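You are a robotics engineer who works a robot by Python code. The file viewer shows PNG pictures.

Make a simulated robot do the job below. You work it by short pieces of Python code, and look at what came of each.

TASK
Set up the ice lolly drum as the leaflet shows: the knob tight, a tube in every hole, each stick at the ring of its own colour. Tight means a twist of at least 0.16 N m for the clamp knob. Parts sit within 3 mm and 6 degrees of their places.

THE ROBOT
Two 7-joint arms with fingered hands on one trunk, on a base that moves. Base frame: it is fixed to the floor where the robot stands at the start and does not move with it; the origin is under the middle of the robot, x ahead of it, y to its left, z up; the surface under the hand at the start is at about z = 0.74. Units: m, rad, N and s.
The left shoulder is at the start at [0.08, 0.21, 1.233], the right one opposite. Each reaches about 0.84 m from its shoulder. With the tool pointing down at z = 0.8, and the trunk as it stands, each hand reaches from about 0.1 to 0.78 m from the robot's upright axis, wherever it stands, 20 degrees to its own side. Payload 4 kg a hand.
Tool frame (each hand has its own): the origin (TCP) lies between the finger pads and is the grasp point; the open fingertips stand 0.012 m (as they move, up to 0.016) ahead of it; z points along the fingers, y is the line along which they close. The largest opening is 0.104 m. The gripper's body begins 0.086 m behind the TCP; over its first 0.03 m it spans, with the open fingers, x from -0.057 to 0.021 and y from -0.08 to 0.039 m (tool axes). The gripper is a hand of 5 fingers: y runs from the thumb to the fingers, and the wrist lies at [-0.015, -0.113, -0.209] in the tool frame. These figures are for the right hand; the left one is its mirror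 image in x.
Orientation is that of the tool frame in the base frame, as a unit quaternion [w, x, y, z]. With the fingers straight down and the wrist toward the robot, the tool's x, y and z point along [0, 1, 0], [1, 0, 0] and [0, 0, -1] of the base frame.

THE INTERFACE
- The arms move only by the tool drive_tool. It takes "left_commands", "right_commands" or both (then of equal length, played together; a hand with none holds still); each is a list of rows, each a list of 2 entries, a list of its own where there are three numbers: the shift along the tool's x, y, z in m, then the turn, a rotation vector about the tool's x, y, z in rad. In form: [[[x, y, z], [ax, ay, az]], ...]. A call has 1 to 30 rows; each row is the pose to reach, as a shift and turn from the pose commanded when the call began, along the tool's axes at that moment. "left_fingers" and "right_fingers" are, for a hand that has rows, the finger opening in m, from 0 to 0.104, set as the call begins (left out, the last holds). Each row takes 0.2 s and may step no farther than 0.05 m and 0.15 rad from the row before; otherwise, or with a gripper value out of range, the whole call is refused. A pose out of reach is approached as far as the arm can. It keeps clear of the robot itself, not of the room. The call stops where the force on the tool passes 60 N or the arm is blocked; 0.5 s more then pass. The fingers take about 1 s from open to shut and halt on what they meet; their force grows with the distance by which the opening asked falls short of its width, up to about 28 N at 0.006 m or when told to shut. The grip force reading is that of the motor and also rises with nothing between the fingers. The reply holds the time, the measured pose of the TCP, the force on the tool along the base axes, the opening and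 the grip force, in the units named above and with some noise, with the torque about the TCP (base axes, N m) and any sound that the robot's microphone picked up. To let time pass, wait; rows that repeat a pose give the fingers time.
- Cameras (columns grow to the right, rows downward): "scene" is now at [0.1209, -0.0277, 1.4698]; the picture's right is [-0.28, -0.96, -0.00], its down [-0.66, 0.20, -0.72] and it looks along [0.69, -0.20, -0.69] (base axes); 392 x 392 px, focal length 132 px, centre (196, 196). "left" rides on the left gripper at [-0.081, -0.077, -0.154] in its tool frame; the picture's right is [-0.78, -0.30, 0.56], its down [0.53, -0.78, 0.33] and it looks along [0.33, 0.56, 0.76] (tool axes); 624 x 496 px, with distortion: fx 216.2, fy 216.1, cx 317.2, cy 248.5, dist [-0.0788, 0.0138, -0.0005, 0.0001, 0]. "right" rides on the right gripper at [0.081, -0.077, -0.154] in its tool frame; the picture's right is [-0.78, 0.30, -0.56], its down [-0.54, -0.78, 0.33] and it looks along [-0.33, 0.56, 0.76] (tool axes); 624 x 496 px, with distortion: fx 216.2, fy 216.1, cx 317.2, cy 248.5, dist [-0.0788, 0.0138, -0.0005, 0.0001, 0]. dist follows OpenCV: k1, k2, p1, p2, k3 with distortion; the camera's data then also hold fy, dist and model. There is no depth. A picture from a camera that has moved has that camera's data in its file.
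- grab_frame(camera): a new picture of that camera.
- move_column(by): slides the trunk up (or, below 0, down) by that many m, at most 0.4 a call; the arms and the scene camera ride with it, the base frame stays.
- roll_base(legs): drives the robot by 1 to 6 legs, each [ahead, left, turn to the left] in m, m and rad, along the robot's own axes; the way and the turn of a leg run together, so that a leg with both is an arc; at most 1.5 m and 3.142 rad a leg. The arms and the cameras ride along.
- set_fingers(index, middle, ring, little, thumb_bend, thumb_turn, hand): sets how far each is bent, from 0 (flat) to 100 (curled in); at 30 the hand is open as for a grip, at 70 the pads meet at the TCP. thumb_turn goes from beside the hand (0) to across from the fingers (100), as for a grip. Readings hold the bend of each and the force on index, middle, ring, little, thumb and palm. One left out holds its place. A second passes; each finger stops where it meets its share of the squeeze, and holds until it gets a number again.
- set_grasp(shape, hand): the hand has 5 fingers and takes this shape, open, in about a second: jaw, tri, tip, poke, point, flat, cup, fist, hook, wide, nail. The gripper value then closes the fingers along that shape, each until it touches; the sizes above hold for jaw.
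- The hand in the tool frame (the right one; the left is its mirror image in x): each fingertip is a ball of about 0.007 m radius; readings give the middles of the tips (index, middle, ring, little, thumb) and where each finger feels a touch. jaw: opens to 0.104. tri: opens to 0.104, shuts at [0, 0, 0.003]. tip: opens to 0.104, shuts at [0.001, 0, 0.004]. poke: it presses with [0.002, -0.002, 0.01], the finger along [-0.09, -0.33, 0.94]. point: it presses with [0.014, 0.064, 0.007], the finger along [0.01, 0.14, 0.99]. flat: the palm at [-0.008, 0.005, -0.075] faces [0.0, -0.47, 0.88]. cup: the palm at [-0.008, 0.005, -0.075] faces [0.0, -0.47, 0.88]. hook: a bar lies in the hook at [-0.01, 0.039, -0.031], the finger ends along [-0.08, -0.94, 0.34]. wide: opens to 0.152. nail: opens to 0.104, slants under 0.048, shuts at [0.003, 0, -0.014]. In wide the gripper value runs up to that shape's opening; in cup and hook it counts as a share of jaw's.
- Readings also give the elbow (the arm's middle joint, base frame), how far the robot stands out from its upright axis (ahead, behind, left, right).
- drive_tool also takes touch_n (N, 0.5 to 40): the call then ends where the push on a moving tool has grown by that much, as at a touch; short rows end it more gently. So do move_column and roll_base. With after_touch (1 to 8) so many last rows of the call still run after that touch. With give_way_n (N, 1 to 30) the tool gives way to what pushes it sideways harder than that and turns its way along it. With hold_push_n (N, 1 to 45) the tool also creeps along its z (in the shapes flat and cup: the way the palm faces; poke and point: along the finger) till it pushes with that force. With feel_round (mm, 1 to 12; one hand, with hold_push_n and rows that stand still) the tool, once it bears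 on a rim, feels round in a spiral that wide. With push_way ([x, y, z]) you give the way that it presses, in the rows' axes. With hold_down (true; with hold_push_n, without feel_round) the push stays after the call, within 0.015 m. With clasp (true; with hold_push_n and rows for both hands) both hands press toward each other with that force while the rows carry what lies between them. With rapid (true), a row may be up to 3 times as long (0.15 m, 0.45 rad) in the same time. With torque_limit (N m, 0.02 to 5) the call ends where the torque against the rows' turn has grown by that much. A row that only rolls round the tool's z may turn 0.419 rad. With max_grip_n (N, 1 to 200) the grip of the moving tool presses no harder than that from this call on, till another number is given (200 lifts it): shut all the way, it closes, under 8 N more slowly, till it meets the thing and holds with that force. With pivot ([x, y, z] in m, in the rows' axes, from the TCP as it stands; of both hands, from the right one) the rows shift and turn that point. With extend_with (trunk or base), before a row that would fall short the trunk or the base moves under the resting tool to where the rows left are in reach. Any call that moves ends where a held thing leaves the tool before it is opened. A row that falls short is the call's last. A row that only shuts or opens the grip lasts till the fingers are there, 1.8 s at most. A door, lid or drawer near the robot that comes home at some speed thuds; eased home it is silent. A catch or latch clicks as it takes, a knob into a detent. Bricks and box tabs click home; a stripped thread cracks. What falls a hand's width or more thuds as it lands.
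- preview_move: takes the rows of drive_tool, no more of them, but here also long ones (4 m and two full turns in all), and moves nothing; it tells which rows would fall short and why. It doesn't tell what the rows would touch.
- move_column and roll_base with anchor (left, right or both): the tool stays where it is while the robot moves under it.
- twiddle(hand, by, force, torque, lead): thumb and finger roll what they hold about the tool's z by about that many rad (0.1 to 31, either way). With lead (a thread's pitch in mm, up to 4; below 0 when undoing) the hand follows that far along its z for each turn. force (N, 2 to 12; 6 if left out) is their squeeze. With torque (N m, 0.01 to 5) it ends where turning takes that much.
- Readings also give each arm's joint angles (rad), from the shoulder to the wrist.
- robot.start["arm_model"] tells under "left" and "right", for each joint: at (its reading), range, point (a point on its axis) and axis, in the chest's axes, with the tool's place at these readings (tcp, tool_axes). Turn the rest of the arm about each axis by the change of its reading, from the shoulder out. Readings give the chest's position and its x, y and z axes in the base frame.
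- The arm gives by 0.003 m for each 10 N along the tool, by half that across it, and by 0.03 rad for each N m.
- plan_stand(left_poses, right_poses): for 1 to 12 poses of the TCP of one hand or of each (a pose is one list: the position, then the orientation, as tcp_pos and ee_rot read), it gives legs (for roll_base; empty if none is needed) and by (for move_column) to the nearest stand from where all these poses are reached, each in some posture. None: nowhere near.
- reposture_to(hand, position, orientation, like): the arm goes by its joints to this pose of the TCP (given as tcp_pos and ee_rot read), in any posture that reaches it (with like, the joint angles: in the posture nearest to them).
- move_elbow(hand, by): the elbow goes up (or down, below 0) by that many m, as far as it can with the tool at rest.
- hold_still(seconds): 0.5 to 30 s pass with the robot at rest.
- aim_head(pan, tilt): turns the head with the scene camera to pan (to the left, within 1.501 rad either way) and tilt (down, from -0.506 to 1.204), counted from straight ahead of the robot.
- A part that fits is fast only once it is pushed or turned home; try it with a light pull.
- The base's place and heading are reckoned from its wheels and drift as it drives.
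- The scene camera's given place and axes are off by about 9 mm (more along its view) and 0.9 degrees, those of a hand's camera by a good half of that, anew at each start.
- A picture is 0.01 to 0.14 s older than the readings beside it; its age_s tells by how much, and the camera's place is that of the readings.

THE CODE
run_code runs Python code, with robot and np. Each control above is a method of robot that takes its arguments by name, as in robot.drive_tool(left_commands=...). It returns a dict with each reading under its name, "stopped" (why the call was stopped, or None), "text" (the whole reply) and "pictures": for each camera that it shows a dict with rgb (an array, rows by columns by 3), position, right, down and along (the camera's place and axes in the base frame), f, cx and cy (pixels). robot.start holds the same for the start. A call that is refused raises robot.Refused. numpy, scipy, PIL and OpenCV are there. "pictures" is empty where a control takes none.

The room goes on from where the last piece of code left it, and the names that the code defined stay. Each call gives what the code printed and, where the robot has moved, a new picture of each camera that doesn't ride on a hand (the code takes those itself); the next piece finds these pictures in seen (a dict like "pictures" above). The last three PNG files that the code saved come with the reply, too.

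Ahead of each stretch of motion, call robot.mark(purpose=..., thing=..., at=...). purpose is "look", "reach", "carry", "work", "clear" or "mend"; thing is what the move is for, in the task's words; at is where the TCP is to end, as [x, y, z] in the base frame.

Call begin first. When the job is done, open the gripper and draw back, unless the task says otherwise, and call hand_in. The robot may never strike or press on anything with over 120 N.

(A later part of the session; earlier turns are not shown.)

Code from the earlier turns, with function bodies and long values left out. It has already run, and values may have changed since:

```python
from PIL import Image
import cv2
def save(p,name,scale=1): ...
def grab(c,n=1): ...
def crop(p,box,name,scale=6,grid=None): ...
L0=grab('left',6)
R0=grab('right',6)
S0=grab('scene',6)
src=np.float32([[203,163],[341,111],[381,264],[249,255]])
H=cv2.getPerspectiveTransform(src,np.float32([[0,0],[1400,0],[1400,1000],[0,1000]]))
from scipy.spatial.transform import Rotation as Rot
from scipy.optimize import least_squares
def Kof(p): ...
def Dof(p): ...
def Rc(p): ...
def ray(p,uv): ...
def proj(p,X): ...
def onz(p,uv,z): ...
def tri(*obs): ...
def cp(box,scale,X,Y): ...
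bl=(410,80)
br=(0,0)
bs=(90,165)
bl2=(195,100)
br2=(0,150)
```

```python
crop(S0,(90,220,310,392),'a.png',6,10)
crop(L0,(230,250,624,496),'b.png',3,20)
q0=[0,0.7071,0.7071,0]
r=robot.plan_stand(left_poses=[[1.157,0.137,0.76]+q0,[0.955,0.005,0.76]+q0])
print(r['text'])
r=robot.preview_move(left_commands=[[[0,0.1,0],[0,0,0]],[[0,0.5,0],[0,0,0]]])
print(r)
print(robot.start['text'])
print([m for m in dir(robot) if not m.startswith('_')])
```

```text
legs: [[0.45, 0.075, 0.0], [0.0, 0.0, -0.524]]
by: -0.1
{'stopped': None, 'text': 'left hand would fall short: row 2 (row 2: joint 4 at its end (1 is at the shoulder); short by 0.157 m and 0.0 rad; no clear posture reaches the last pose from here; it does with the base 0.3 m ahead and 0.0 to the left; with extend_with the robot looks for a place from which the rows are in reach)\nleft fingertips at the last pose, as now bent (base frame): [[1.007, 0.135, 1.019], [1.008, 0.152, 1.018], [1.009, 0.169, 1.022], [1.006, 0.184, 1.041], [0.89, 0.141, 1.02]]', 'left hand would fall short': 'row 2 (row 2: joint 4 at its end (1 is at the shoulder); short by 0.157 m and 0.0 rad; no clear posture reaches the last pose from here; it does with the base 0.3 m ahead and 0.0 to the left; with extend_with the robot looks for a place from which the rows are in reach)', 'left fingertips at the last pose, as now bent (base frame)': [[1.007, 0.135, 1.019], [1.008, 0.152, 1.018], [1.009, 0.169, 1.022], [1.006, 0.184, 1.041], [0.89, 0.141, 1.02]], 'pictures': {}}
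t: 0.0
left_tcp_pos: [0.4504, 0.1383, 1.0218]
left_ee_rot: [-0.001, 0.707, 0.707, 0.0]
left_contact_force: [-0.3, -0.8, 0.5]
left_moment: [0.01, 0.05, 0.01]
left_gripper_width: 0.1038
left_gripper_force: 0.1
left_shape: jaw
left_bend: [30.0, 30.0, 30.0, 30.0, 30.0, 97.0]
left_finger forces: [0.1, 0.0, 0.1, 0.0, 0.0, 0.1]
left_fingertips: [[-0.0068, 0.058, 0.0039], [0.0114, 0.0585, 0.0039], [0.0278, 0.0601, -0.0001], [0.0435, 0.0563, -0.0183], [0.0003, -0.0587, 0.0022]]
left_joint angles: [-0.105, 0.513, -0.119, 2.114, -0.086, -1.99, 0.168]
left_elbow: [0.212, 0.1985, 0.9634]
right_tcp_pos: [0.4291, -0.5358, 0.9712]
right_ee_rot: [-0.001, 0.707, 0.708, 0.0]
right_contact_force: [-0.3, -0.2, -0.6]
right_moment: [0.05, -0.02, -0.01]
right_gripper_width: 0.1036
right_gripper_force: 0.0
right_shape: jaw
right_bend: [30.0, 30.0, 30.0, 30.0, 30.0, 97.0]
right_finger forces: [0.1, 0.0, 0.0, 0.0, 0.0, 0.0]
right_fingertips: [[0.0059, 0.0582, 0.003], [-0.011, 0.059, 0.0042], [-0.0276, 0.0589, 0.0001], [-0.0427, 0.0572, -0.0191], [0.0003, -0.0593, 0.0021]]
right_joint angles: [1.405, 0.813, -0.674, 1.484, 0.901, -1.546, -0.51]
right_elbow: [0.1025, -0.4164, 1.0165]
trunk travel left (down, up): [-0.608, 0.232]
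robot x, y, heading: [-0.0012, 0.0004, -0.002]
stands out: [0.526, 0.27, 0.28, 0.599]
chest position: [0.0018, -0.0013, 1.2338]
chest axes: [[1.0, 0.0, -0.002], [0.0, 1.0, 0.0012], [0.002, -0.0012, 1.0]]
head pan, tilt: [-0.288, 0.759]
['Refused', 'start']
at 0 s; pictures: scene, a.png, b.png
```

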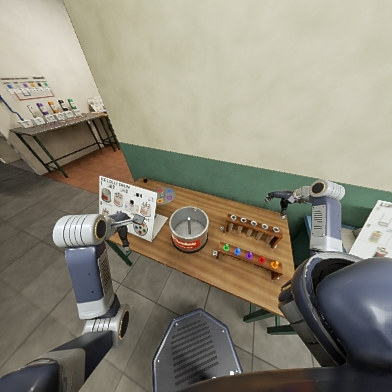

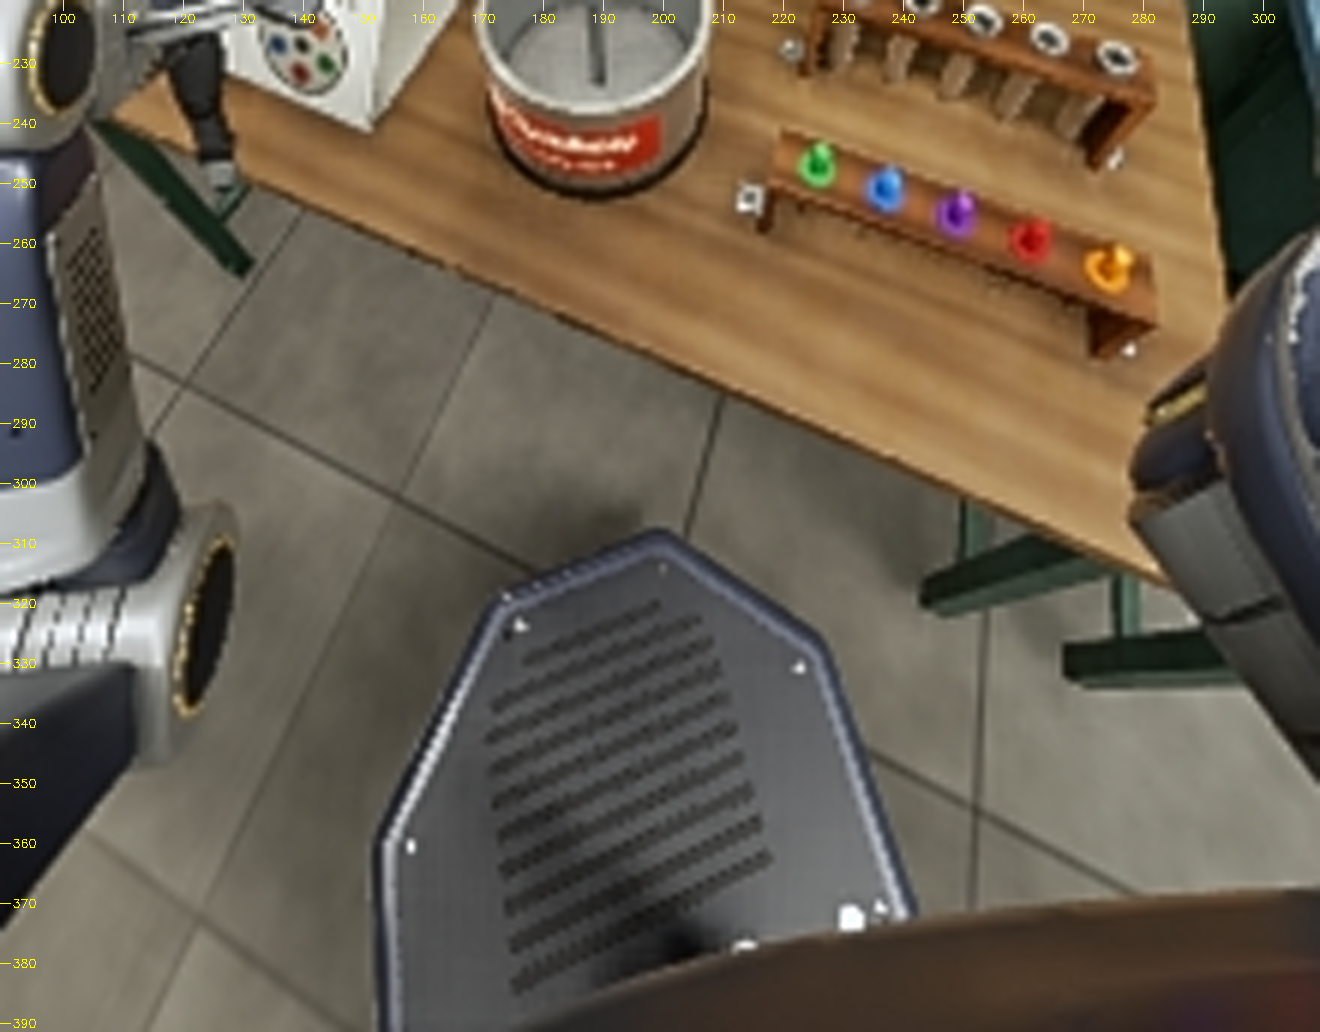

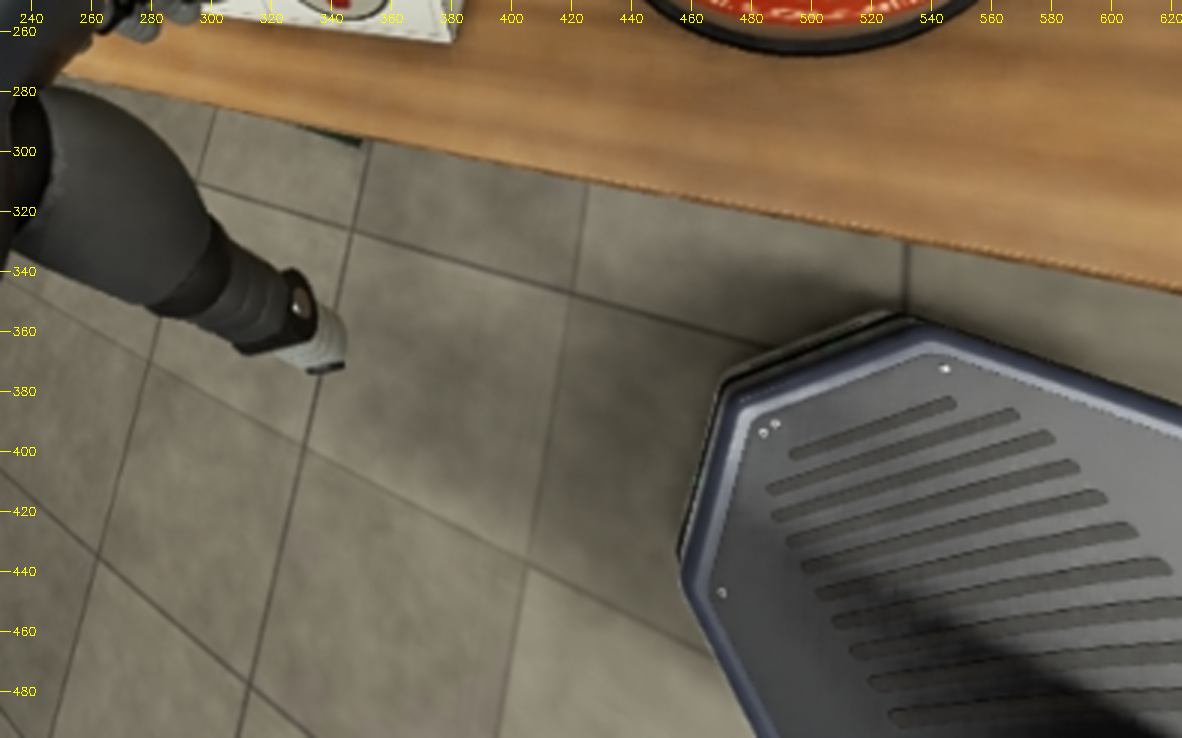

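```python
ba=(90,220);bb=(230,250)
print('base c1',tri((S0,cp(ba,6,662,567)),(L0,cp(bb,3,945,369))))
print('base c2',tri((S0,cp(ba,6,520,626)),(L0,cp(bb,3,775,424))))
print('base c3',tri((S0,cp(ba,6,411,846)),(L0,cp(bb,3,722,592))))
zb=0.37
for a in [(660,530),(495,598),(374,840),(822,632),(917,915),(378,1020)]: print(onz(S0,cp(ba,6,*a),zb))
e=[onz(L0,cp(bb,3,*a),0.728) for a in [(65,77),(600,183),(1180,293)]]+[onz(S0,cp(ba,6,*a),0.728) for a in [(250,185),(720,393),(1160,583)]]
e=np.array(e);print(e)
d=e[0]-e[-1];ang=np.arctan2(d[1],d[0]);print(np.degrees(ang)-90, np.degrees(np.arctan2(*(e[0]-e[2])[[1,0]]))-90,np.degrees(np.arctan2(*(e[3]-e[5])[[1,0]]))-90)
TH=np.radians(-37.3)
N=np.array([np.cos(TH),np.sin(TH),0]);T=np.array([-np.sin(TH),np.cos(TH),0]);Z=np.array([0,0,1.])
def nt(X): X=np.array(X); return np.stack([X@N,X@T,X[...,2]],-1)
def W(n,t,z): return n*N+t*T+z*Z
print(nt(e))
print('legs',nt(onz(S0,cp(ba,6,247,272),0)),nt(onz(S0,cp(ba,6,925,600),0)),nt(onz(S0,cp(ba,6,1068,665),0)),nt(onz(L0,cp(bb,3,358,145),0)))
print('leaflet',nt([[0.6893,0.0249,0.9887],[0.9217,0.3437,1.0061]]),nt(onz(L0,cp(bl2,6,1115,986),0.728)),nt(onz(L0,cp(bl2,6,1208,523),0.728)),nt(onz(S0,cp(bs,7,432,540),0.728)))
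print('knob',nt(onz(S0,cp(bs,7,387,110),0.742)))
print('plate',nt([0.955,0.005,0.73]),'drum',nt([0.55,-0.114,0.88]))
for a in [(365,88),(1378,345),(130,517)]: print('table',nt(onz(S0,cp(bs,7,*a),0.728)))
```

```text
base c1 (array([ 0.2062, -0.0804,  0.2201]), [array([-0.5,  0.5]), array([ 1., -1.])])
base c2 (array([0.206 , 0.0893, 0.206 ]), [array([-0.5,  0.3]), array([ 0.9, -0.6])])
base c3 (array([0.0811, 0.2233, 0.2108]), [array([-0.9,  0.5]), array([ 1.5, -0.6])])
[ 0.2259 -0.0846  0.37  ]
[0.2229 0.0918 0.37  ]
[0.0989 0.2178 0.37  ]
[ 0.1066 -0.2149  0.37  ]
[-0.0703 -0.2155  0.37  ]
[0.0059 0.2197 0.37  ]
[[ 0.7602  0.5107  0.728 ]
 [ 0.4368  0.0881  0.728 ]
 [ 0.2944 -0.0956  0.728 ]
 [ 0.5391  0.2288  0.728 ]
 [ 0.2575 -0.1369  0.728 ]
 [ 0.0672 -0.3884  0.728 ]]
-37.623649686193154 -37.5327127331421 -37.40419632786377
[[ 0.2952  0.867   0.728 ]
 [ 0.2941  0.3348  0.728 ]
 [ 0.2921  0.1023  0.728 ]
 [ 0.2902  0.5087  0.728 ]
 [ 0.2878  0.0471  0.728 ]
 [ 0.2888 -0.2682  0.728 ]]
legs [0.3392 0.8584 0.    ] [ 0.3297 -0.2834  0.    ] [ 0.3322 -0.4633  0.    ] [0.3323 0.8761 0.    ]
leaflet [[0.5332 0.4375 0.9887]
 [0.5249 0.8319 1.0061]] [0.374  0.4433 0.728 ] [0.5683 0.4362 0.728 ] [0.3748 0.433  0.728 ]
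knob [0.8503 0.8238 0.742 ]
plate [0.7566 0.5827 0.73  ] drum [0.5066 0.2426 0.88  ]
table [0.895  0.8968 0.728 ]
table [ 0.8928 -0.34    0.728 ]
table [0.2998 0.6897 0.728 ]
at 0 s; pictures: none, as the robot has not moved
```

```python
AM=robot.start['arm_model']
def rotv(a,th):
    a=np.array(a)/np.linalg.norm(a);K=np.array([[0,-a[2],a[1]],[a[2],0,-a[0]],[-a[1],a[0],0]])
    return np.eye(3)+np.sin(th)*K+(1-np.cos(th))*K@K
def fk(h,q):
    m=AM[h];R=np.eye(3);t=np.zeros(3);pts=[];axs=[]
    for i in range(7):
        p=np.array(m['point'][i]);a=np.array(m['axis'][i])
        pts.append(R@p+t);axs.append(R@a)
        Ri=rotv(a,q[i]-m['at'][i]);t=t+R@(p-Ri@p);R=R@Ri
    return R@np.array(m['tcp'])+t,R@np.array(m['tool_axes']).T,np.array(pts),np.array(axs)
def Rdown(yaw):  # yaw: heading of tool y in the base frame
    return rotv([0,0,1],yaw)@np.array([[0,1,0],[1,0,0],[0,0,-1.]]).T
def ik(h,p,R,q0,iters=80,margin=0.03):
    rg=np.array(AM[h]['range']);q=np.array(q0,float)
    for k in range(iters):
        x,Rx,pts,axs=fk(h,q)
        e=np.r_[p-x,0.3*Rot.from_matrix(R@Rx.T).as_rotvec()]
        if np.linalg.norm(e)<3e-4: return q,True
        J=np.r_[np.cross(axs,x-pts).T,0.3*axs.T]
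        dq=J.T@np.linalg.solve(J@J.T+1e-4*np.eye(6),e)
        s=np.abs(dq).max()
        if s>0.3:dq*=0.3/s
        q=np.clip(q+dq,rg[:,0]+margin,rg[:,1]-margin)
    return q,False
for h in ['left','right']:
    x,R,pts,axs=fk(h,AM[h]['at']);print(h,'joint points in tool frame');print((pts-x)@R);print(axs@R)
    x,R,pts,axs=fk(h,np.zeros(7));print(pts,x);print(axs)
```

```text
left joint points in tool frame
[[ 0.0691 -0.368  -0.2805]
 [ 0.0691 -0.3681 -0.2105]
 [ 0.0644 -0.3242 -0.1321]
 [ 0.0578 -0.2388  0.0607]
 [ 0.0462 -0.2103 -0.0324]
 [ 0.015  -0.1135 -0.2092]
 [ 0.015  -0.0713 -0.1532]]
[[-0.0002  0.001  -1.    ]
 [-0.9944 -0.1055  0.0001]
 [ 0.0516 -0.4873 -0.8717]
 [-0.9764 -0.2078  0.0583]
 [ 0.1529 -0.4748  0.8668]
 [-0.9859 -0.1336  0.1007]
 [ 0.     -0.6018 -0.7986]]
[[ 0.0774  0.2116  0.07  ]
 [ 0.0775  0.2115  0.    ]
 [ 0.0777  0.2113 -0.09  ]
 [ 0.0582  0.2111 -0.3   ]
 [ 0.0784  0.211  -0.396 ]
 [ 0.0788  0.2108 -0.5999]
 [ 0.0789  0.2106 -0.6699]] [ 0.044   0.1954 -0.8353]
[[-0.002   0.0012  1.    ]
 [-0.     -1.      0.0012]
 [-0.002   0.0012  1.    ]
 [ 0.0001 -1.      0.0012]
 [-0.0021  0.0012  1.    ]
 [-0.     -1.      0.0012]
 [-0.002   0.0013  1.    ]]
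right joint points in tool frame
[[ 0.3244 -0.3471 -0.3304]
 [ 0.3244 -0.3472 -0.2604]
 [ 0.2598 -0.3365 -0.1986]
 [ 0.1179 -0.3257 -0.0429]
 [ 0.0846 -0.2585 -0.1061]
 [-0.015  -0.1134 -0.2092]
 [-0.015  -0.0713 -0.1534]]
[[ 0.0001 -0.0009  1.    ]
 [-0.1644 -0.9864 -0.0008]
 [-0.7165  0.1188  0.6874]
 [-0.5511 -0.7006 -0.4533]
 [-0.4883  0.7113 -0.5057]
 [-0.8726 -0.3901  0.2939]
 [ 0.      0.6018  0.7987]]
[[ 0.0774 -0.2084  0.0705]
 [ 0.0775 -0.2085  0.0005]
 [ 0.0778 -0.2086 -0.0895]
 [ 0.0582 -0.2089 -0.2995]
 [ 0.0783 -0.2089 -0.3955]
 [ 0.0787 -0.2091 -0.5995]
 [ 0.0789 -0.2092 -0.6694]] [ 0.0439 -0.1944 -0.8349]
[[ 0.002  -0.0012 -1.    ]
 [ 0.     -1.      0.0012]
 [ 0.002  -0.0012 -1.    ]
 [ 0.0001 -1.      0.0012]
 [ 0.0021 -0.0012 -1.    ]
 [ 0.0002 -1.      0.0012]
 [ 0.0021 -0.0011 -1.    ]]
at 0 s; pictures: none, as the robot has not moved
```

```python
def ik_all(h,p,R,step=10):
    # analytic: all postures, by the elbow's swivel; p,R in chest frame
    sg=1 if h=='left' else -1
    rg=np.array(AM[h]['range'])
    x0,R0_,pts0,ax0=fk(h,np.zeros(7))
    S=pts0[1];wt=(pts0[5]-x0)@R0_
    w=p+R@wt;d=np.linalg.norm(w-S)
    u0=pts0[3]-S;f0=pts0[5]-pts0[3];l1=np.linalg.norm(u0);l2=np.linalg.norm(f0)
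    if d>l1+l2-0.003: return []
    out=[]
    from scipy.optimize import brentq
    fn=lambda a:np.linalg.norm(u0+rotv(ax0[3],a)@f0)-d
    try:q4=brentq(fn,-0.13,2.56)
    except Exception: return []
    if q4<0.05: return []
    v0=u0+rotv(ax0[3],q4)@f0;v0/=np.linalg.norm(v0);v=(w-S)/d
    def frame(v,y): y=y-v*(v@y);y/=np.linalg.norm(y);return np.array([v,y,np.cross(v,y)]).T
    F0=frame(v0,np.array([0,1.,0]));F1=frame(v,np.cross([0,0,1.],v))
    for sw in np.arange(-180,180,step):
        R3=rotv(v,np.radians(sw)*sg)@F1@F0.T
        R7=(R3@rotv(ax0[3],q4)).T@R@R0_.T
        a,b,c=Rot.from_matrix(R3).as_euler('ZYZ');e,f,g=Rot.from_matrix(R7).as_euler('ZYZ')
        wr=lambda x:(x+np.pi)%(2*np.pi)-np.pi
        for s1 in [(a,b,c),(wr(a+np.pi),-b,wr(c+np.pi))]:
            for s2 in [(e,f,g),(wr(e+np.pi),-f,wr(g+np.pi))]:
                q=np.array([sg*s1[0],-s1[1],sg*s1[2],q4,sg*s2[0],-s2[1],sg*s2[2]])
                mg=np.minimum(q-rg[:,0],rg[:,1]-q).min()
                if mg>0.02: out.append((sw,q,mg))
    return out
s=ik_all('left',np.array(AM['left']['tcp']),Rdown(0))
for sw,q,mg in s[:40]:
    x,R,pts,_=fk('left',q);print(sw,q.round(2),round(mg,2),(x-AM['left']['tcp']).round(3),pts[3].round(2))
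```

```text
-120 [-1.2   2.02  1.85  2.11 -1.18 -0.75 -1.19] 0.14 [-0.     0.     0.001] [ 0.16 -0.05  0.14]
-120 [-1.2   2.02  1.85  2.11  1.96  0.75  1.95] 0.14 [-0.     0.     0.001] [ 0.16 -0.05  0.14]
-110 [-1.24  1.87  1.75  2.11 -1.15 -0.89 -1.11] 0.29 [-0.    -0.     0.001] [ 0.15 -0.06  0.09]
-110 [-1.24  1.87  1.75  2.11  1.99  0.89  2.03] 0.29 [-0.     0.     0.001] [ 0.15 -0.06  0.09]
-100 [-1.26  1.72  1.66  2.11 -1.11 -1.02 -1.03] 0.44 [-0.    -0.     0.001] [ 0.15 -0.08  0.05]
-100 [-1.26  1.72  1.66  2.11  2.03  1.02  2.11] 0.44 [-0.     0.     0.001] [ 0.15 -0.08  0.05]
-90 [-1.27  1.57  1.57  2.11 -1.06 -1.16 -0.95] 0.45 [-0.  0.  0.] [ 0.15 -0.08  0.  ]
-90 [-1.27  1.57  1.57  2.11  2.08  1.16  2.19] 0.45 [-0.  0.  0.] [ 0.15 -0.08  0.  ]
-80 [-1.26  1.42  1.49  2.11 -1.   -1.29 -0.87] 0.45 [-0.  0.  0.] [ 0.15 -0.08 -0.05]
-80 [-1.26  1.42  1.49  2.11  2.14  1.29  2.27] 0.45 [-0.  0.  0.] [ 0.15 -0.08 -0.05]
-70 [-1.24  1.27  1.39  2.11 -0.93 -1.41 -0.78] 0.45 [-0.  0.  0.] [ 0.15 -0.06 -0.09]
-70 [-1.24  1.27  1.39  2.11  2.21  1.41  2.36] 0.45 [-0.  0.  0.] [ 0.15 -0.06 -0.09]
-60 [-1.2   1.12  1.3   2.11 -0.86 -1.53 -0.69] 0.45 [-0.  0.  0.] [ 0.16 -0.05 -0.14]
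-60 [-1.2   1.12  1.3   2.11  2.28  1.53  2.45] 0.45 [-0.  0.  0.] [ 0.16 -0.05 -0.14]
-50 [-1.15  0.98  1.18  2.11 -0.77 -1.64 -0.58] 0.37 [-0.  0.  0.] [ 0.16 -0.02 -0.17]
-50 [-1.15  0.98  1.18  2.11  2.37  1.64  2.56] 0.37 [0. 0. 0.] [ 0.16 -0.02 -0.17]
-40 [-1.06  0.84  1.04  2.11 -0.67 -1.74 -0.47] 0.27 [0. 0. 0.] [ 0.17  0.01 -0.21]
-40 [-1.06  0.84  1.04  2.11  2.47  1.74  2.67] 0.27 [0. 0. 0.] [ 0.17  0.01 -0.21]
-30 [-0.94  0.72  0.87  2.11 -0.56 -1.83 -0.34] 0.18 [0. 0. 0.] [ 0.18  0.05 -0.23]
-30 [-0.94  0.72  0.87  2.11  2.59  1.83  2.8 ] 0.18 [0. 0. 0.] [ 0.18  0.05 -0.23]
-20 [-0.76  0.61  0.64  2.11 -0.43 -1.9  -0.2 ] 0.11 [0. 0. 0.] [ 0.19  0.09 -0.25]
-20 [-0.76  0.61  0.64  2.11  2.71  1.9   2.94] 0.06 [0.    0.001 0.   ] [ 0.19  0.09 -0.25]
-10 [-0.51  0.54  0.35  2.11 -0.29 -1.95 -0.05] 0.05 [0.    0.001 0.   ] [ 0.2   0.14 -0.27]
0 [-0.21  0.51 -0.    2.11 -0.14 -1.99  0.11] 0.02 [0.    0.001 0.   ] [ 0.21  0.18 -0.27]
20 [ 0.34  0.61 -0.64  2.11  0.17 -1.98  0.44] 0.02 [0.    0.001 0.   ] [ 0.22  0.27 -0.25]
30 [ 0.52  0.72 -0.87  2.11  0.32 -1.95  0.6 ] 0.06 [0.    0.001 0.   ] [ 0.23  0.32 -0.23]
30 [ 0.52  0.72 -0.87  2.11 -2.83  1.95 -2.54] 0.04 [0.    0.001 0.   ] [ 0.23  0.32 -0.23]
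40 [ 0.64  0.84 -1.04  2.11  0.45 -1.89  0.75] 0.12 [0.    0.001 0.   ] [ 0.24  0.35 -0.21]
40 [ 0.64  0.84 -1.04  2.11 -2.69  1.89 -2.39] 0.12 [0.    0.001 0.   ] [ 0.24  0.35 -0.21]
50 [ 0.73  0.98 -1.18  2.11  0.58 -1.81  0.89] 0.19 [0.    0.001 0.   ] [ 0.25  0.39 -0.17]
50 [ 0.73  0.98 -1.18  2.11 -2.56  1.81 -2.25] 0.19 [0.    0.001 0.   ] [ 0.25  0.39 -0.17]
60 [ 0.78  1.12 -1.29  2.11  0.69 -1.72  1.01] 0.28 [0.    0.001 0.001] [ 0.25  0.41 -0.14]
60 [ 0.78  1.12 -1.29  2.11 -2.45  1.72 -2.13] 0.28 [0.    0.001 0.001] [ 0.25  0.41 -0.14]
70 [ 0.82  1.27 -1.39  2.11  0.79 -1.62  1.13] 0.38 [0.    0.001 0.001] [ 0.26  0.43 -0.09]
70 [ 0.82  1.27 -1.39  2.11 -2.35  1.62 -2.02] 0.38 [0.    0.001 0.001] [ 0.26  0.43 -0.09]
80 [ 0.84  1.42 -1.48  2.11  0.87 -1.51  1.23] 0.45 [0.    0.001 0.001] [ 0.26  0.45 -0.05]
80 [ 0.84  1.42 -1.48  2.11 -2.27  1.51 -1.91] 0.45 [0.    0.001 0.001] [ 0.26  0.45 -0.05]
90 [ 0.85  1.57 -1.57  2.11  0.95 -1.39  1.32] 0.45 [0.    0.001 0.001] [0.26 0.45 0.  ]
90 [ 0.85  1.57 -1.57  2.11 -2.19  1.39 -1.82] 0.45 [0.    0.001 0.001] [0.26 0.45 0.  ]
100 [ 0.84  1.72 -1.66  2.11  1.01 -1.26  1.41] 0.44 [0.    0.001 0.001] [0.26 0.45 0.05]
at 0 s; pictures: none, as the robot has not moved
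```

```python
# leaflet as points (table coords)
LP=np.array([[0.375+(0.53-0.375)*s,t,0.728+(1.0-0.728)*s] for s in np.linspace(0,1,12) for t in np.linspace(0.435,0.84,20)])
def segd(P,a,b):
    ab=b-a;s=np.clip((P-a)@ab/(ab@ab),0,1);return np.linalg.norm(P-a-s[:,None]*ab,axis=1).min()
def evalpose(h,stand,p,R,swr=(0,130)):
    # stand: n,t,heading(rel. table),chest z ; p,R in table coords
    Rb=rotv([0,0,1],stand[2]);o=np.array([stand[0],stand[1],stand[3]])
    res=[]
    for sw,q,mg in ik_all(h,Rb.T@(np.array(p)-o),Rb.T@R):
        if q[5]>0 or not(swr[0]<=sw<=swr[1]) or q[1]<-0.3: continue
        x,Rx,pts,_=fk(h,q);pts=pts@Rb.T+o
        c=min(segd(LP,pts[1],pts[3]),segd(LP,pts[3],pts[5]),segd(LP,pts[5],pts[6]))
        res.append((sw,round(c,3),round(mg,2),q.round(2),pts[3].round(2)))
    return res
def summ(res): return ' '.join(f'{r[0]}:{r[1]:.2f}/{r[2]:.1f}' for r in res if r[0]%30==0)
for st in [(0.1,0.6,0,1.28),(0.14,0.6,0,1.28),(0.14,0.6,0,1.33),(0.14,0.5,0,1.28),(0.1,0.75,-0.5,1.3)]:
    print('stand',st)
    for yaw in [20,0,-30,-60,-90]:
        print('  knob L',yaw,summ(evalpose('left',st,[0.84,0.82,0.75],Rdown(np.radians(yaw)))))
    for yaw in [-30,-60,-90,-120]:
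        print('  plate L',yaw,summ(evalpose('left',st,[0.757,0.583,0.75],Rdown(np.radians(yaw)))))
    for yaw in [-30,0,30,60,90]:
        print('  plate R',yaw,summ(evalpose('right',st,[0.757,0.583,0.75],Rdown(np.radians(yaw)))))
```

```text
stand (0.1, 0.6, 0, 1.28)
  knob L 20 
  knob L 0 
  knob L -30 
  knob L -60 
  knob L -90 
  plate L -30 
  plate L -60 
  plate L -90 
  plate L -120 
  plate R -30 
  plate R 0 0:0.01/0.2 30:0.01/0.2 60:0.03/0.2 90:0.04/0.2 120:0.05/0.2
  plate R 30 0:0.03/0.1 30:0.03/0.1 60:0.04/0.1 90:0.04/0.1 120:0.05/0.1
  plate R 60 
  plate R 90 
stand (0.14, 0.6, 0, 1.28)
  knob L 20 
  knob L 0 
  knob L -30 
  knob L -60 
  knob L -90 
  plate L -30 0:0.01/0.4 30:0.01/0.4 60:0.03/0.4 90:0.06/0.4 120:0.08/0.4
  plate L -60 
  plate L -90 
  plate L -120 
  plate R -30 0:0.01/0.2 30:0.02/0.2 60:0.03/0.2 90:0.05/0.2 120:0.06/0.2
  plate R 0 0:0.01/0.6 30:0.01/0.6 60:0.02/0.6 90:0.05/0.6 120:0.07/0.3
  plate R 30 0:0.00/0.5 30:0.01/0.5 60:0.03/0.5 90:0.06/0.5 120:0.08/0.3
  plate R 60 0:0.04/0.1 30:0.05/0.1 60:0.06/0.1 90:0.07/0.1
  plate R 90 
stand (0.14, 0.6, 0, 1.33)
  knob L 20 
  knob L 0 
  knob L -30 
  knob L -60 
  knob L -90 
  plate L -30 
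  plate L -60 
  plate L -90 
  plate L -120 
  plate R -30 
  plate R 0 0:0.02/0.2 30:0.03/0.2 60:0.04/0.2 90:0.05/0.2 120:0.06/0.2
  plate R 30 0:0.04/0.1 30:0.04/0.1 60:0.05/0.1 90:0.06/0.1 120:0.07/0.1
  plate R 60 
  plate R 90 
stand (0.14, 0.5, 0, 1.28)
  knob L 20 
  knob L 0 
  knob L -30 
  knob L -60 
  knob L -90 
  plate L -30 0:0.01/0.6 30:0.01/0.6 60:0.02/0.6 90:0.05/0.6 120:0.08/0.3
  plate L -60 0:0.03/0.2 30:0.04/0.2 60:0.05/0.2 90:0.07/0.2
  plate L -90 
  plate L -120 
  plate R -30 
  plate R 0 
  plate R 30 0:0.03/0.1 30:0.03/0.1 60:0.04/0.1 90:0.05/0.1 120:0.06/0.1
  plate R 60 
  plate R 90 
stand (0.1, 0.75, -0.5, 1.3)
  knob L 20 0:0.03/0.4 30:0.05/0.4 60:0.08/0.4 90:0.10/0.4 120:0.12/0.4
  knob L 0 0:0.03/0.4 30:0.06/0.4 60:0.09/0.4 90:0.11/0.4 120:0.13/0.3
  knob L -30 0:0.07/0.2 30:0.09/0.2 60:0.12/0.2 90:0.13/0.2 120:0.14/0.2
  knob L -60 
  knob L -90 
  plate L -30 0:0.02/0.4 30:0.03/0.4 60:0.05/0.4 90:0.07/0.4 120:0.09/0.4
  plate L -60 0:0.06/0.1 30:0.07/0.1 60:0.07/0.1 90:0.09/0.1 120:0.10/0.1
  plate L -90 
  plate L -120 
  plate R -30 
  plate R 0 
  plate R 30 
  plate R 60 
  plate R 90
at 0 s; pictures: none, as the robot has not moved
```

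```python
for st in [(0.10,0.25,0.5,1.25),(0.10,0.3,0.8,1.25),(0.10,0.35,1.0,1.25),(0.10,0.2,0.8,1.25),(0.12,0.4,0.7,1.25)]:
    print('stand',st)
    for yaw in [-15,0,15,30,45,60]:
        print('  plate R',yaw,summ(evalpose('right',st,[0.757,0.583,0.75],Rdown(np.radians(yaw)))),' | place',summ(evalpose('right',st,[0.507,0.243,0.92],Rdown(np.radians(yaw+136)))))
```

```text
stand (0.1, 0.25, 0.5, 1.25)
  plate R -15   | place 30:0.26/0.1 60:0.26/0.5 90:0.26/0.6 120:0.26/0.4
  plate R 0   | place 60:0.25/0.4 90:0.25/0.7 120:0.25/0.4
  plate R 15   | place 60:0.23/0.3 90:0.23/0.7 120:0.23/0.4
  plate R 30   | place 60:0.21/0.1 90:0.21/0.5 120:0.21/0.4
  plate R 45   | place 60:0.20/0.0 90:0.20/0.4 120:0.20/0.4
  plate R 60   | place 90:0.18/0.3 120:0.18/0.4
stand (0.1, 0.3, 0.8, 1.25)
  plate R -15 0:0.02/0.2 30:0.03/0.2 60:0.04/0.2 90:0.06/0.2 120:0.07/0.2  | place 120:0.26/0.1
  plate R 0 0:0.01/0.5 30:0.02/0.5 60:0.05/0.5 90:0.07/0.5 120:0.08/0.4  | place 120:0.25/0.2
  plate R 15 0:0.01/0.6 30:0.04/0.6 60:0.06/0.6 90:0.08/0.6 120:0.10/0.3  | place 90:0.23/0.1 120:0.23/0.3
  plate R 30 0:0.03/0.6 30:0.06/0.6 60:0.08/0.6 90:0.10/0.6 120:0.11/0.3  | place 60:0.21/0.0 90:0.21/0.2 120:0.21/0.4
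  plate R 45 0:0.05/0.6 30:0.08/0.6 60:0.10/0.6 90:0.12/0.6 120:0.12/0.3  | place 90:0.20/0.3 120:0.20/0.4
  plate R 60 0:0.06/0.5 30:0.09/0.5 60:0.12/0.5 90:0.13/0.5 120:0.14/0.4  | place 90:0.18/0.2 120:0.18/0.4
stand (0.1, 0.35, 1.0, 1.25)
  plate R -15 0:0.00/0.8 30:0.01/0.8 60:0.05/0.8 90:0.09/0.7 120:0.10/0.3  | place 
  plate R 0 0:0.01/0.9 30:0.03/0.9 60:0.05/0.9 90:0.09/0.7 120:0.10/0.3  | place 
  plate R 15 0:0.01/1.0 30:0.04/1.0 60:0.07/0.8 90:0.09/0.7 120:0.11/0.3  | place 
  plate R 30 0:0.01/1.0 30:0.05/0.9 60:0.08/0.8 90:0.10/0.7 120:0.12/0.3  | place 
  plate R 45 0:0.03/1.0 30:0.07/0.9 60:0.10/0.7 90:0.12/0.7 120:0.14/0.3  | place 
  plate R 60 0:0.04/0.9 30:0.08/0.9 60:0.12/0.7 90:0.14/0.7 120:0.15/0.3  | place 120:0.18/0.0
stand (0.1, 0.2, 0.8, 1.25)
  plate R -15   | place 30:0.26/0.1 60:0.26/0.1 90:0.26/0.2 120:0.26/0.4
  plate R 0   | place 60:0.25/0.2 90:0.25/0.3 120:0.25/0.4
  plate R 15   | place 60:0.23/0.3 90:0.23/0.4 120:0.23/0.4
  plate R 30   | place 60:0.21/0.2 90:0.21/0.5 120:0.21/0.4
  plate R 45   | place 60:0.20/0.1 90:0.20/0.5 120:0.20/0.4
  plate R 60   | place 90:0.18/0.3 120:0.18/0.4
stand (0.12, 0.4, 0.7, 1.25)
  plate R -15 0:0.00/0.8 30:0.01/0.8 60:0.05/0.8 90:0.08/0.8 120:0.10/0.3  | place 
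  plate R 0 0:0.01/0.9 30:0.03/0.9 60:0.05/0.9 90:0.09/0.7 120:0.10/0.3  | place 
  plate R 15 0:0.01/0.9 30:0.04/0.9 60:0.07/0.9 90:0.09/0.7 120:0.11/0.3  | place 120:0.23/0.1
  plate R 30 0:0.02/1.0 30:0.06/1.0 60:0.08/1.0 90:0.10/0.7 120:0.12/0.3  | place 90:0.21/0.0 120:0.21/0.2
  plate R 45 0:0.03/0.9 30:0.07/0.9 60:0.10/0.9 90:0.12/0.7 120:0.13/0.3  | place 90:0.20/0.1 120:0.20/0.3
  plate R 60 0:0.04/0.8 30:0.08/0.8 60:0.12/0.8 90:0.14/0.7 120:0.15/0.3  | place 90:0.18/0.2 120:0.18/0.4
at 0 s; pictures: none, as the robot has not moved
```

```python
def nz_line(p,uvs):
    o=nt(p['position']);d=nt(ray(p,uvs));return o,d
obs=[(S0,[(125,143.3),(200,158.5),(290,176.5)]),(L0,[(230,61),(260,33),(290,6)]),(R0,[(358,8),(430,123),(495,262)])]
def res(x):
    r=[]
    for p,u in obs:
        o,d=nz_line(p,u);s=(x[0]-o[0])/d[:,0];r+=list(o[2]+s*d[:,2]-x[1])
    return r
s=least_squares(res,[0.9,0.9]);print(s.x,np.round(s.fun,3))
nw=s.x[0]
for p,u in [(S0,[(64,1),(120,143),(133,180)]),(L0,[(131,1),(208,77),(265,135)])]:
    o,d=nz_line(p,u);k=(nw-o[0])/d[:,0];print(o+k[:,None]*d)
for p,u in [(R0,[(205,2),(280,160),(340,288)]),(L0,[(345,112),(450,78),(600,25)])]:
    print(nt(onz(p,u,0.728)))
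crop(S0,(0,60,160,260),'a.png',6,10)
```

```text
[0.8475 1.0576] [ 0.011 -0.001 -0.009 -0.006 -0.003 -0.002  0.007  0.007 -0.003]
[[0.8475 0.9447 1.6852]
 [0.8475 0.9452 1.0637]
 [0.8475 0.9662 0.7083]]
[[0.8475 0.9585 1.2732]
 [0.8475 0.9615 1.0591]
 [0.8475 0.9743 0.7948]]
[[ 0.9226  0.7274  0.728 ]
 [ 0.9112  0.138   0.728 ]
 [ 0.9026 -0.2217  0.728 ]]
[[0.8981 0.6508 0.728 ]
 [0.8898 0.3315 0.728 ]
 [0.8866 0.0806 0.728 ]]
at 0 s; pictures: a.png
```

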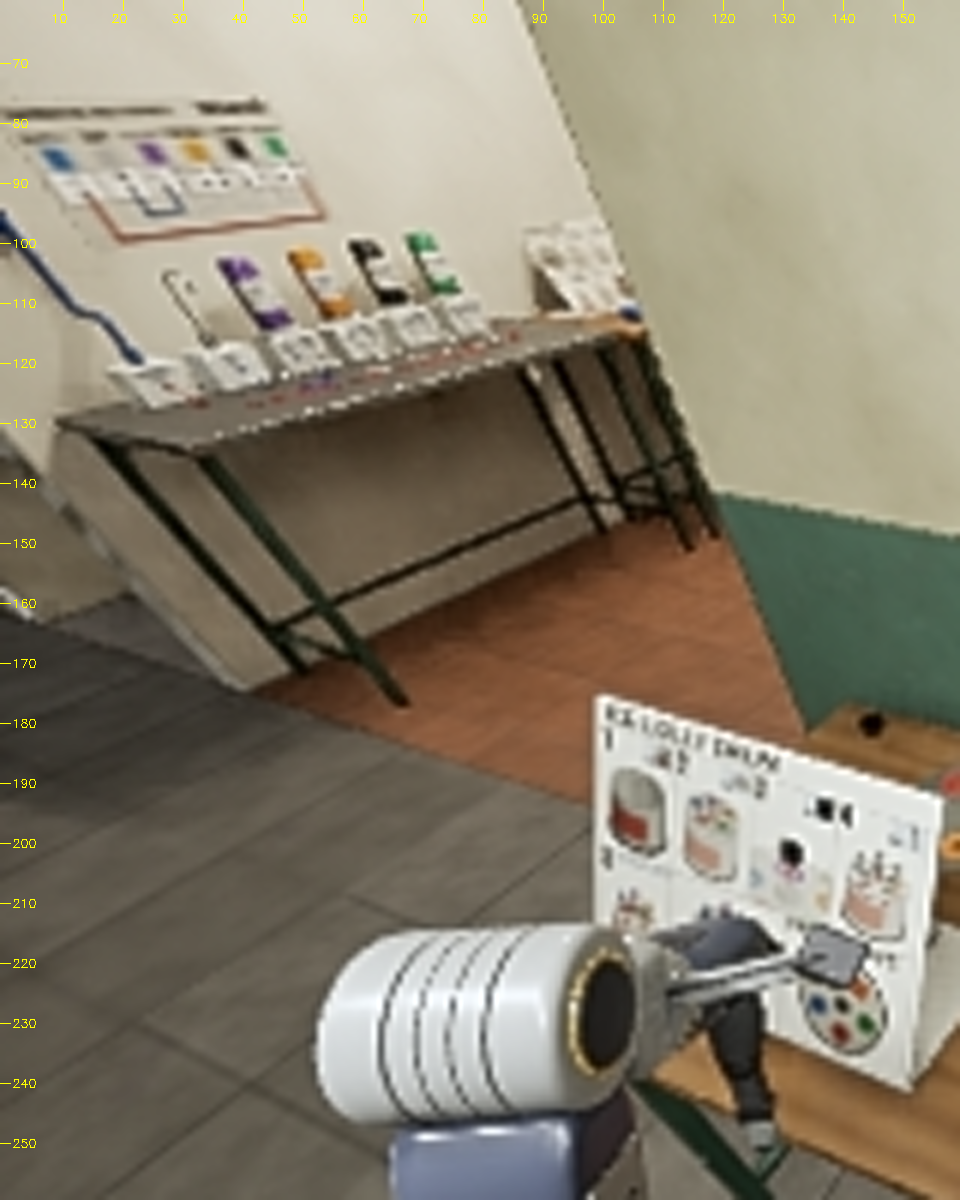

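```python
robot.mark(purpose='look',thing='the way to the plate and the knob',at=[0.45,0.138,1.02])
r=robot.aim_head(pan=0.6,tilt=0.76)
S1=grab('scene',4)
def overlay(p,polys,name,scale=3,box=None,cols=None):
    if box is None: box=(0,0,p['rgb'].shape[1],p['rgb'].shape[0])
    x0,y0,x1,y1=box
    im=cv2.resize(p['rgb'][y0:y1,x0:x1],None,fx=scale,fy=scale,interpolation=cv2.INTER_CUBIC).copy()
    for i,P_ in enumerate(polys):
        P_=np.array(P_).reshape(-1,3);c=(P_-p['position'])@Rc(p);ok=(c[:,2]>0.01)&(np.linalg.norm(c[:,:2],axis=1)<2.3*c[:,2])
        if not ok.any(): continue
        uv=np.array(proj(p,P_[ok])).reshape(-1,2)
        for u in uv:
            cv2.circle(im,(int((u[0]-x0+0.5)*scale),int((u[1]-y0+0.5)*scale)),1 if len(P_)>3 else 3,(cols[i] if cols else (0,255,255)),-1)
    Image.fromarray(im).save(name)
def circ(c,r,n=60): a=np.linspace(0,2*np.pi,n,endpoint=False);return np.array(c)+r*np.c_[np.cos(a),np.sin(a),0*a]
overlay(S1,[circ(W(n,t,0),0.3) for n,t in [(-0.05,0.5),(-0.02,1.0),(0.3,1.25),(0.55,1.2)]],'a.png')
for st in [(0.3,1.22,-0.55,1.233),(0.25,1.2,-0.45,1.233),(0.35,1.22,-0.7,1.233)]:
    for yaw in [-15,-35]: print(st,'knob R',yaw,summ(evalpose('right',st,[0.84,0.82,0.75],Rdown(np.radians(yaw)),(-30,130))))
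for st in [(0.55,1.2,-1.48,1.233),(0.5,1.2,-1.48,1.233),(0.5,1.2,-1.3,1.233)]:
    for yaw in [-70,-90,-110]: print(st,'plate L',yaw,summ(evalpose('left',st,[0.757,0.583,0.75],Rdown(np.radians(yaw)),(-30,130))))
```

```text
(0.3, 1.22, -0.55, 1.233) knob R -15 -30:0.09/0.5 0:0.06/0.5 30:0.03/0.5 60:0.02/0.5 90:0.06/0.5 120:0.09/0.4
(0.3, 1.22, -0.55, 1.233) knob R -35 -30:0.12/0.5 0:0.09/0.5 30:0.05/0.5 60:0.04/0.5 90:0.06/0.5 120:0.10/0.4
(0.25, 1.2, -0.45, 1.233) knob R -15 -30:0.07/0.3 0:0.05/0.3 30:0.03/0.3 60:0.03/0.3 90:0.05/0.3 120:0.08/0.3
(0.25, 1.2, -0.45, 1.233) knob R -35 -30:0.10/0.2 0:0.08/0.2 30:0.06/0.2 60:0.05/0.2 90:0.07/0.2 120:0.09/0.2
(0.35, 1.22, -0.7, 1.233) knob R -15 -30:0.10/0.6 0:0.07/0.6 30:0.03/0.6 60:0.02/0.6 90:0.05/0.6 120:0.09/0.3
(0.35, 1.22, -0.7, 1.233) knob R -35 -30:0.13/0.6 0:0.09/0.6 30:0.05/0.6 60:0.03/0.6 90:0.06/0.6 120:0.10/0.3
(0.55, 1.2, -1.48, 1.233) plate L -70 -30:0.18/0.8 0:0.21/0.8 30:0.21/0.8 60:0.21/0.8 90:0.21/0.7 120:0.21/0.3
(0.55, 1.2, -1.48, 1.233) plate L -90 -30:0.20/0.9 0:0.24/0.9 30:0.25/0.9 60:0.25/0.9 90:0.25/0.7 120:0.24/0.3
(0.55, 1.2, -1.48, 1.233) plate L -110 -30:0.22/0.8 0:0.27/0.8 30:0.28/0.8 60:0.28/0.8 90:0.28/0.8 120:0.28/0.3
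(0.5, 1.2, -1.48, 1.233) plate L -70 -30:0.15/0.8 0:0.20/0.8 30:0.21/0.8 60:0.21/0.8 90:0.21/0.7 120:0.21/0.3
(0.5, 1.2, -1.48, 1.233) plate L -90 -30:0.17/0.8 0:0.23/0.8 30:0.25/0.8 60:0.25/0.8 90:0.25/0.7 120:0.25/0.3
(0.5, 1.2, -1.48, 1.233) plate L -110 -30:0.19/0.7 0:0.24/0.7 30:0.28/0.7 60:0.28/0.7 90:0.28/0.7 120:0.28/0.3
(0.5, 1.2, -1.3, 1.233) plate L -70 -30:0.17/0.6 0:0.20/0.6 30:0.21/0.6 60:0.21/0.6 90:0.21/0.6 120:0.21/0.3
(0.5, 1.2, -1.3, 1.233) plate L -90 -30:0.19/0.6 0:0.23/0.6 30:0.25/0.6 60:0.25/0.6 90:0.25/0.6 120:0.25/0.3
(0.5, 1.2, -1.3, 1.233) plate L -110 -30:0.22/0.4 0:0.25/0.4 30:0.28/0.4 60:0.28/0.4 90:0.28/0.4 120:0.28/0.4
at 2 s; pictures: scene, a.png
```

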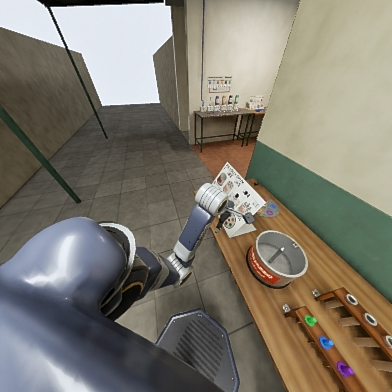

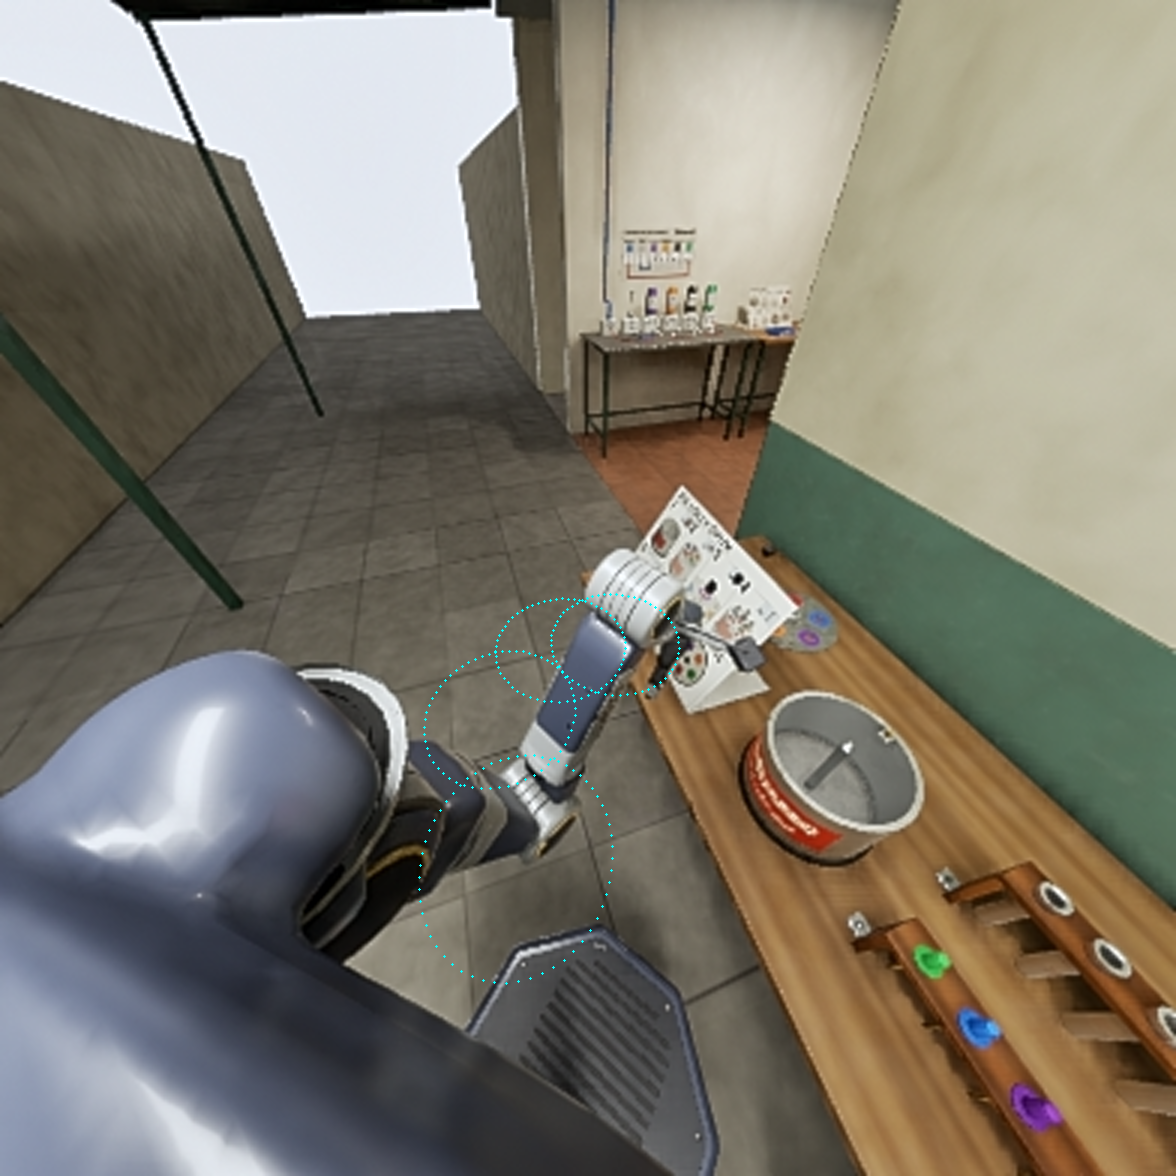

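```python
for st in [(0.45,1.35,-0.8,1.233),(0.45,1.38,-0.7,1.233),(0.5,1.35,-0.8,1.233),(0.5,1.38,-0.6,1.233),(0.55,1.35,-0.9,1.233)]:
    for yaw in [-15,-35]: print(st,'knob R',yaw,summ(evalpose('right',st,[0.84,0.82,0.75],Rdown(np.radians(yaw)),(-30,130))))
for p,u in [(S1,[(299,1),(257,141),(246,177)])]:
    o,d=nz_line(p,u);k=(0.9-o[0])/d[:,0];print(o+k[:,None]*d)
print('pole',nt(onz(S1,(78,201),0)),'knob',nt(onz(S1,(768/3-.5,552/3-.5),0.742)))
def leg_to(a,b):
    # constant-twist leg from pose a to pose b (x,y,heading)
    th=b[2]-a[2];d=rotv([0,0,1],-a[2])[:2,:2]@(np.array(b[:2])-a[:2])
    if abs(th)<1e-6: return [float(d[0]),float(d[1]),0.]
    V=np.array([[np.sin(th),-(1-np.cos(th))],[1-np.cos(th),np.sin(th)]])/th
    v=np.linalg.solve(V,d);return [float(v[0]),float(v[1]),float(th)]
def leg_path(a,leg,n=10):
    out=[]
    for s in np.linspace(0,1,n+1)[1:]:
        th=leg[2]*s
        V=np.eye(2) if abs(th)<1e-6 else np.array([[np.sin(th),-(1-np.cos(th))],[1-np.cos(th),np.sin(th)]])/th
        out.append(np.r_[np.array(a[:2])+rotv([0,0,1],a[2])[:2,:2]@V@np.array(leg[:2])*s,a[2]+th])
    return out
way=[(0,0,-TH),(-0.02,1.08,-0.25),(0.48,1.37,-0.7)]
for a,b in zip(way[:-1],way[1:]):
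    lg=leg_to(a,b);print('leg',lg)
    for p in leg_path(a,lg):
        Rb=rotv([0,0,1],p[2])[:2,:2]
        print(p.round(2),'leg dist',np.hypot(p[0]-0.335,p[1]-0.865).round(2),'L',(p[:2]+Rb@[0.45,0.138]).round(2),'R',(p[:2]+Rb@[0.43,-0.536]).round(2))
```

```text
(0.45, 1.35, -0.8, 1.233) knob R -15 -30:0.15/0.6 0:0.12/0.6 30:0.09/0.6 60:0.07/0.6 90:0.07/0.6 120:0.10/0.3
(0.45, 1.35, -0.8, 1.233) knob R -35 -30:0.18/0.7 0:0.15/0.7 30:0.11/0.7 60:0.08/0.7 90:0.08/0.7 120:0.12/0.3
(0.45, 1.38, -0.7, 1.233) knob R -15 -30:0.16/0.6 0:0.13/0.6 30:0.10/0.6 60:0.08/0.6 90:0.08/0.6 120:0.10/0.3
(0.45, 1.38, -0.7, 1.233) knob R -35 -30:0.19/0.7 0:0.16/0.7 30:0.12/0.7 60:0.09/0.7 90:0.09/0.7 120:0.12/0.3
(0.5, 1.35, -0.8, 1.233) knob R -15 -30:0.17/0.8 0:0.14/0.8 30:0.10/0.8 60:0.06/0.8 90:0.06/0.7 120:0.10/0.3
(0.5, 1.35, -0.8, 1.233) knob R -35 -30:0.19/0.9 0:0.16/0.9 30:0.12/0.9 60:0.07/0.9 90:0.07/0.7 120:0.12/0.3
(0.5, 1.38, -0.6, 1.233) knob R -15 -30:0.18/0.9 0:0.15/0.9 30:0.11/0.9 60:0.07/0.9 90:0.07/0.7 120:0.11/0.3
(0.5, 1.38, -0.6, 1.233) knob R -35 -30:0.20/1.0 0:0.18/1.0 30:0.13/1.0 60:0.08/1.0 90:0.08/0.7 120:0.12/0.3
(0.55, 1.35, -0.9, 1.233) knob R -15 -30:0.18/0.9 0:0.15/0.9 30:0.11/0.9 60:0.06/0.9 90:0.06/0.7 120:0.11/0.3
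(0.55, 1.35, -0.9, 1.233) knob R -35 -30:0.20/1.0 0:0.17/1.0 30:0.13/1.0 60:0.08/1.0 90:0.08/0.7 120:0.12/0.3
[[0.9    1.0229 1.7138]
 [0.9    1.0089 1.0329]
 [0.9    1.0041 0.6674]]
pole [-1.2217  2.0322  0.    ] knob [0.8446 0.8103 0.742 ]
leg [0.20226969761554595, 1.0991509160910207, -0.9010078109938848]
[-0.05  0.1   0.56] leg dist 0.85 L [0.26 0.46] R [ 0.6  -0.12]
[-0.08  0.21  0.47] leg dist 0.78 L [0.26 0.53] R [ 0.54 -0.08]
[-0.11  0.32  0.38] leg dist 0.71 L [0.26 0.61] R [ 0.49 -0.02]
[-0.13  0.43  0.29] leg dist 0.64 L [0.26 0.69] R [0.44 0.04]
[-0.13  0.54  0.2 ] leg dist 0.57 L [0.28 0.76] R [0.39 0.1 ]
[-0.13  0.65  0.11] leg dist 0.51 L [0.3  0.84] R [0.36 0.16]
[-0.12  0.76  0.02] leg dist 0.46 L [0.33 0.91] R [0.32 0.23]
[-0.09  0.87 -0.07] leg dist 0.43 L [0.36 0.98] R [0.3  0.31]
[-0.06  0.98 -0.16] leg dist 0.41 L [0.4  1.04] R [0.28 0.38]
[-0.02  1.08 -0.25] leg dist 0.42 L [0.45 1.1 ] R [0.26 0.45]
leg [0.3146664973306484, 0.49069387509844986, -0.44999999999999996]
[ 0.02  1.12 -0.3 ] leg dist 0.4 L [0.49 1.12] R [0.28 0.48]
[ 0.07  1.16 -0.34] leg dist 0.39 L [0.54 1.14] R [0.3  0.51]
[ 0.12  1.19 -0.38] leg dist 0.39 L [0.58 1.15] R [0.31 0.53]
[ 0.16  1.22 -0.43] leg dist 0.4 L [0.63 1.16] R [0.33 0.56]
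[ 0.21  1.25 -0.48] leg dist 0.41 L [0.68 1.17] R [0.35 0.58]
[ 0.26  1.28 -0.52] leg dist 0.42 L [0.72 1.18] R [0.37 0.6 ]
[ 0.32  1.31 -0.56] leg dist 0.44 L [0.77 1.18] R [0.39 0.62]
[ 0.37  1.33 -0.61] leg dist 0.47 L [0.82 1.19] R [0.42 0.64]
[ 0.42  1.35 -0.66] leg dist 0.49 L [0.87 1.19] R [0.44 0.66]
[ 0.48  1.37 -0.7 ] leg dist 0.53 L [0.91 1.19] R [0.46 0.68]
at 2 s; pictures: none, as the robot has not moved
```

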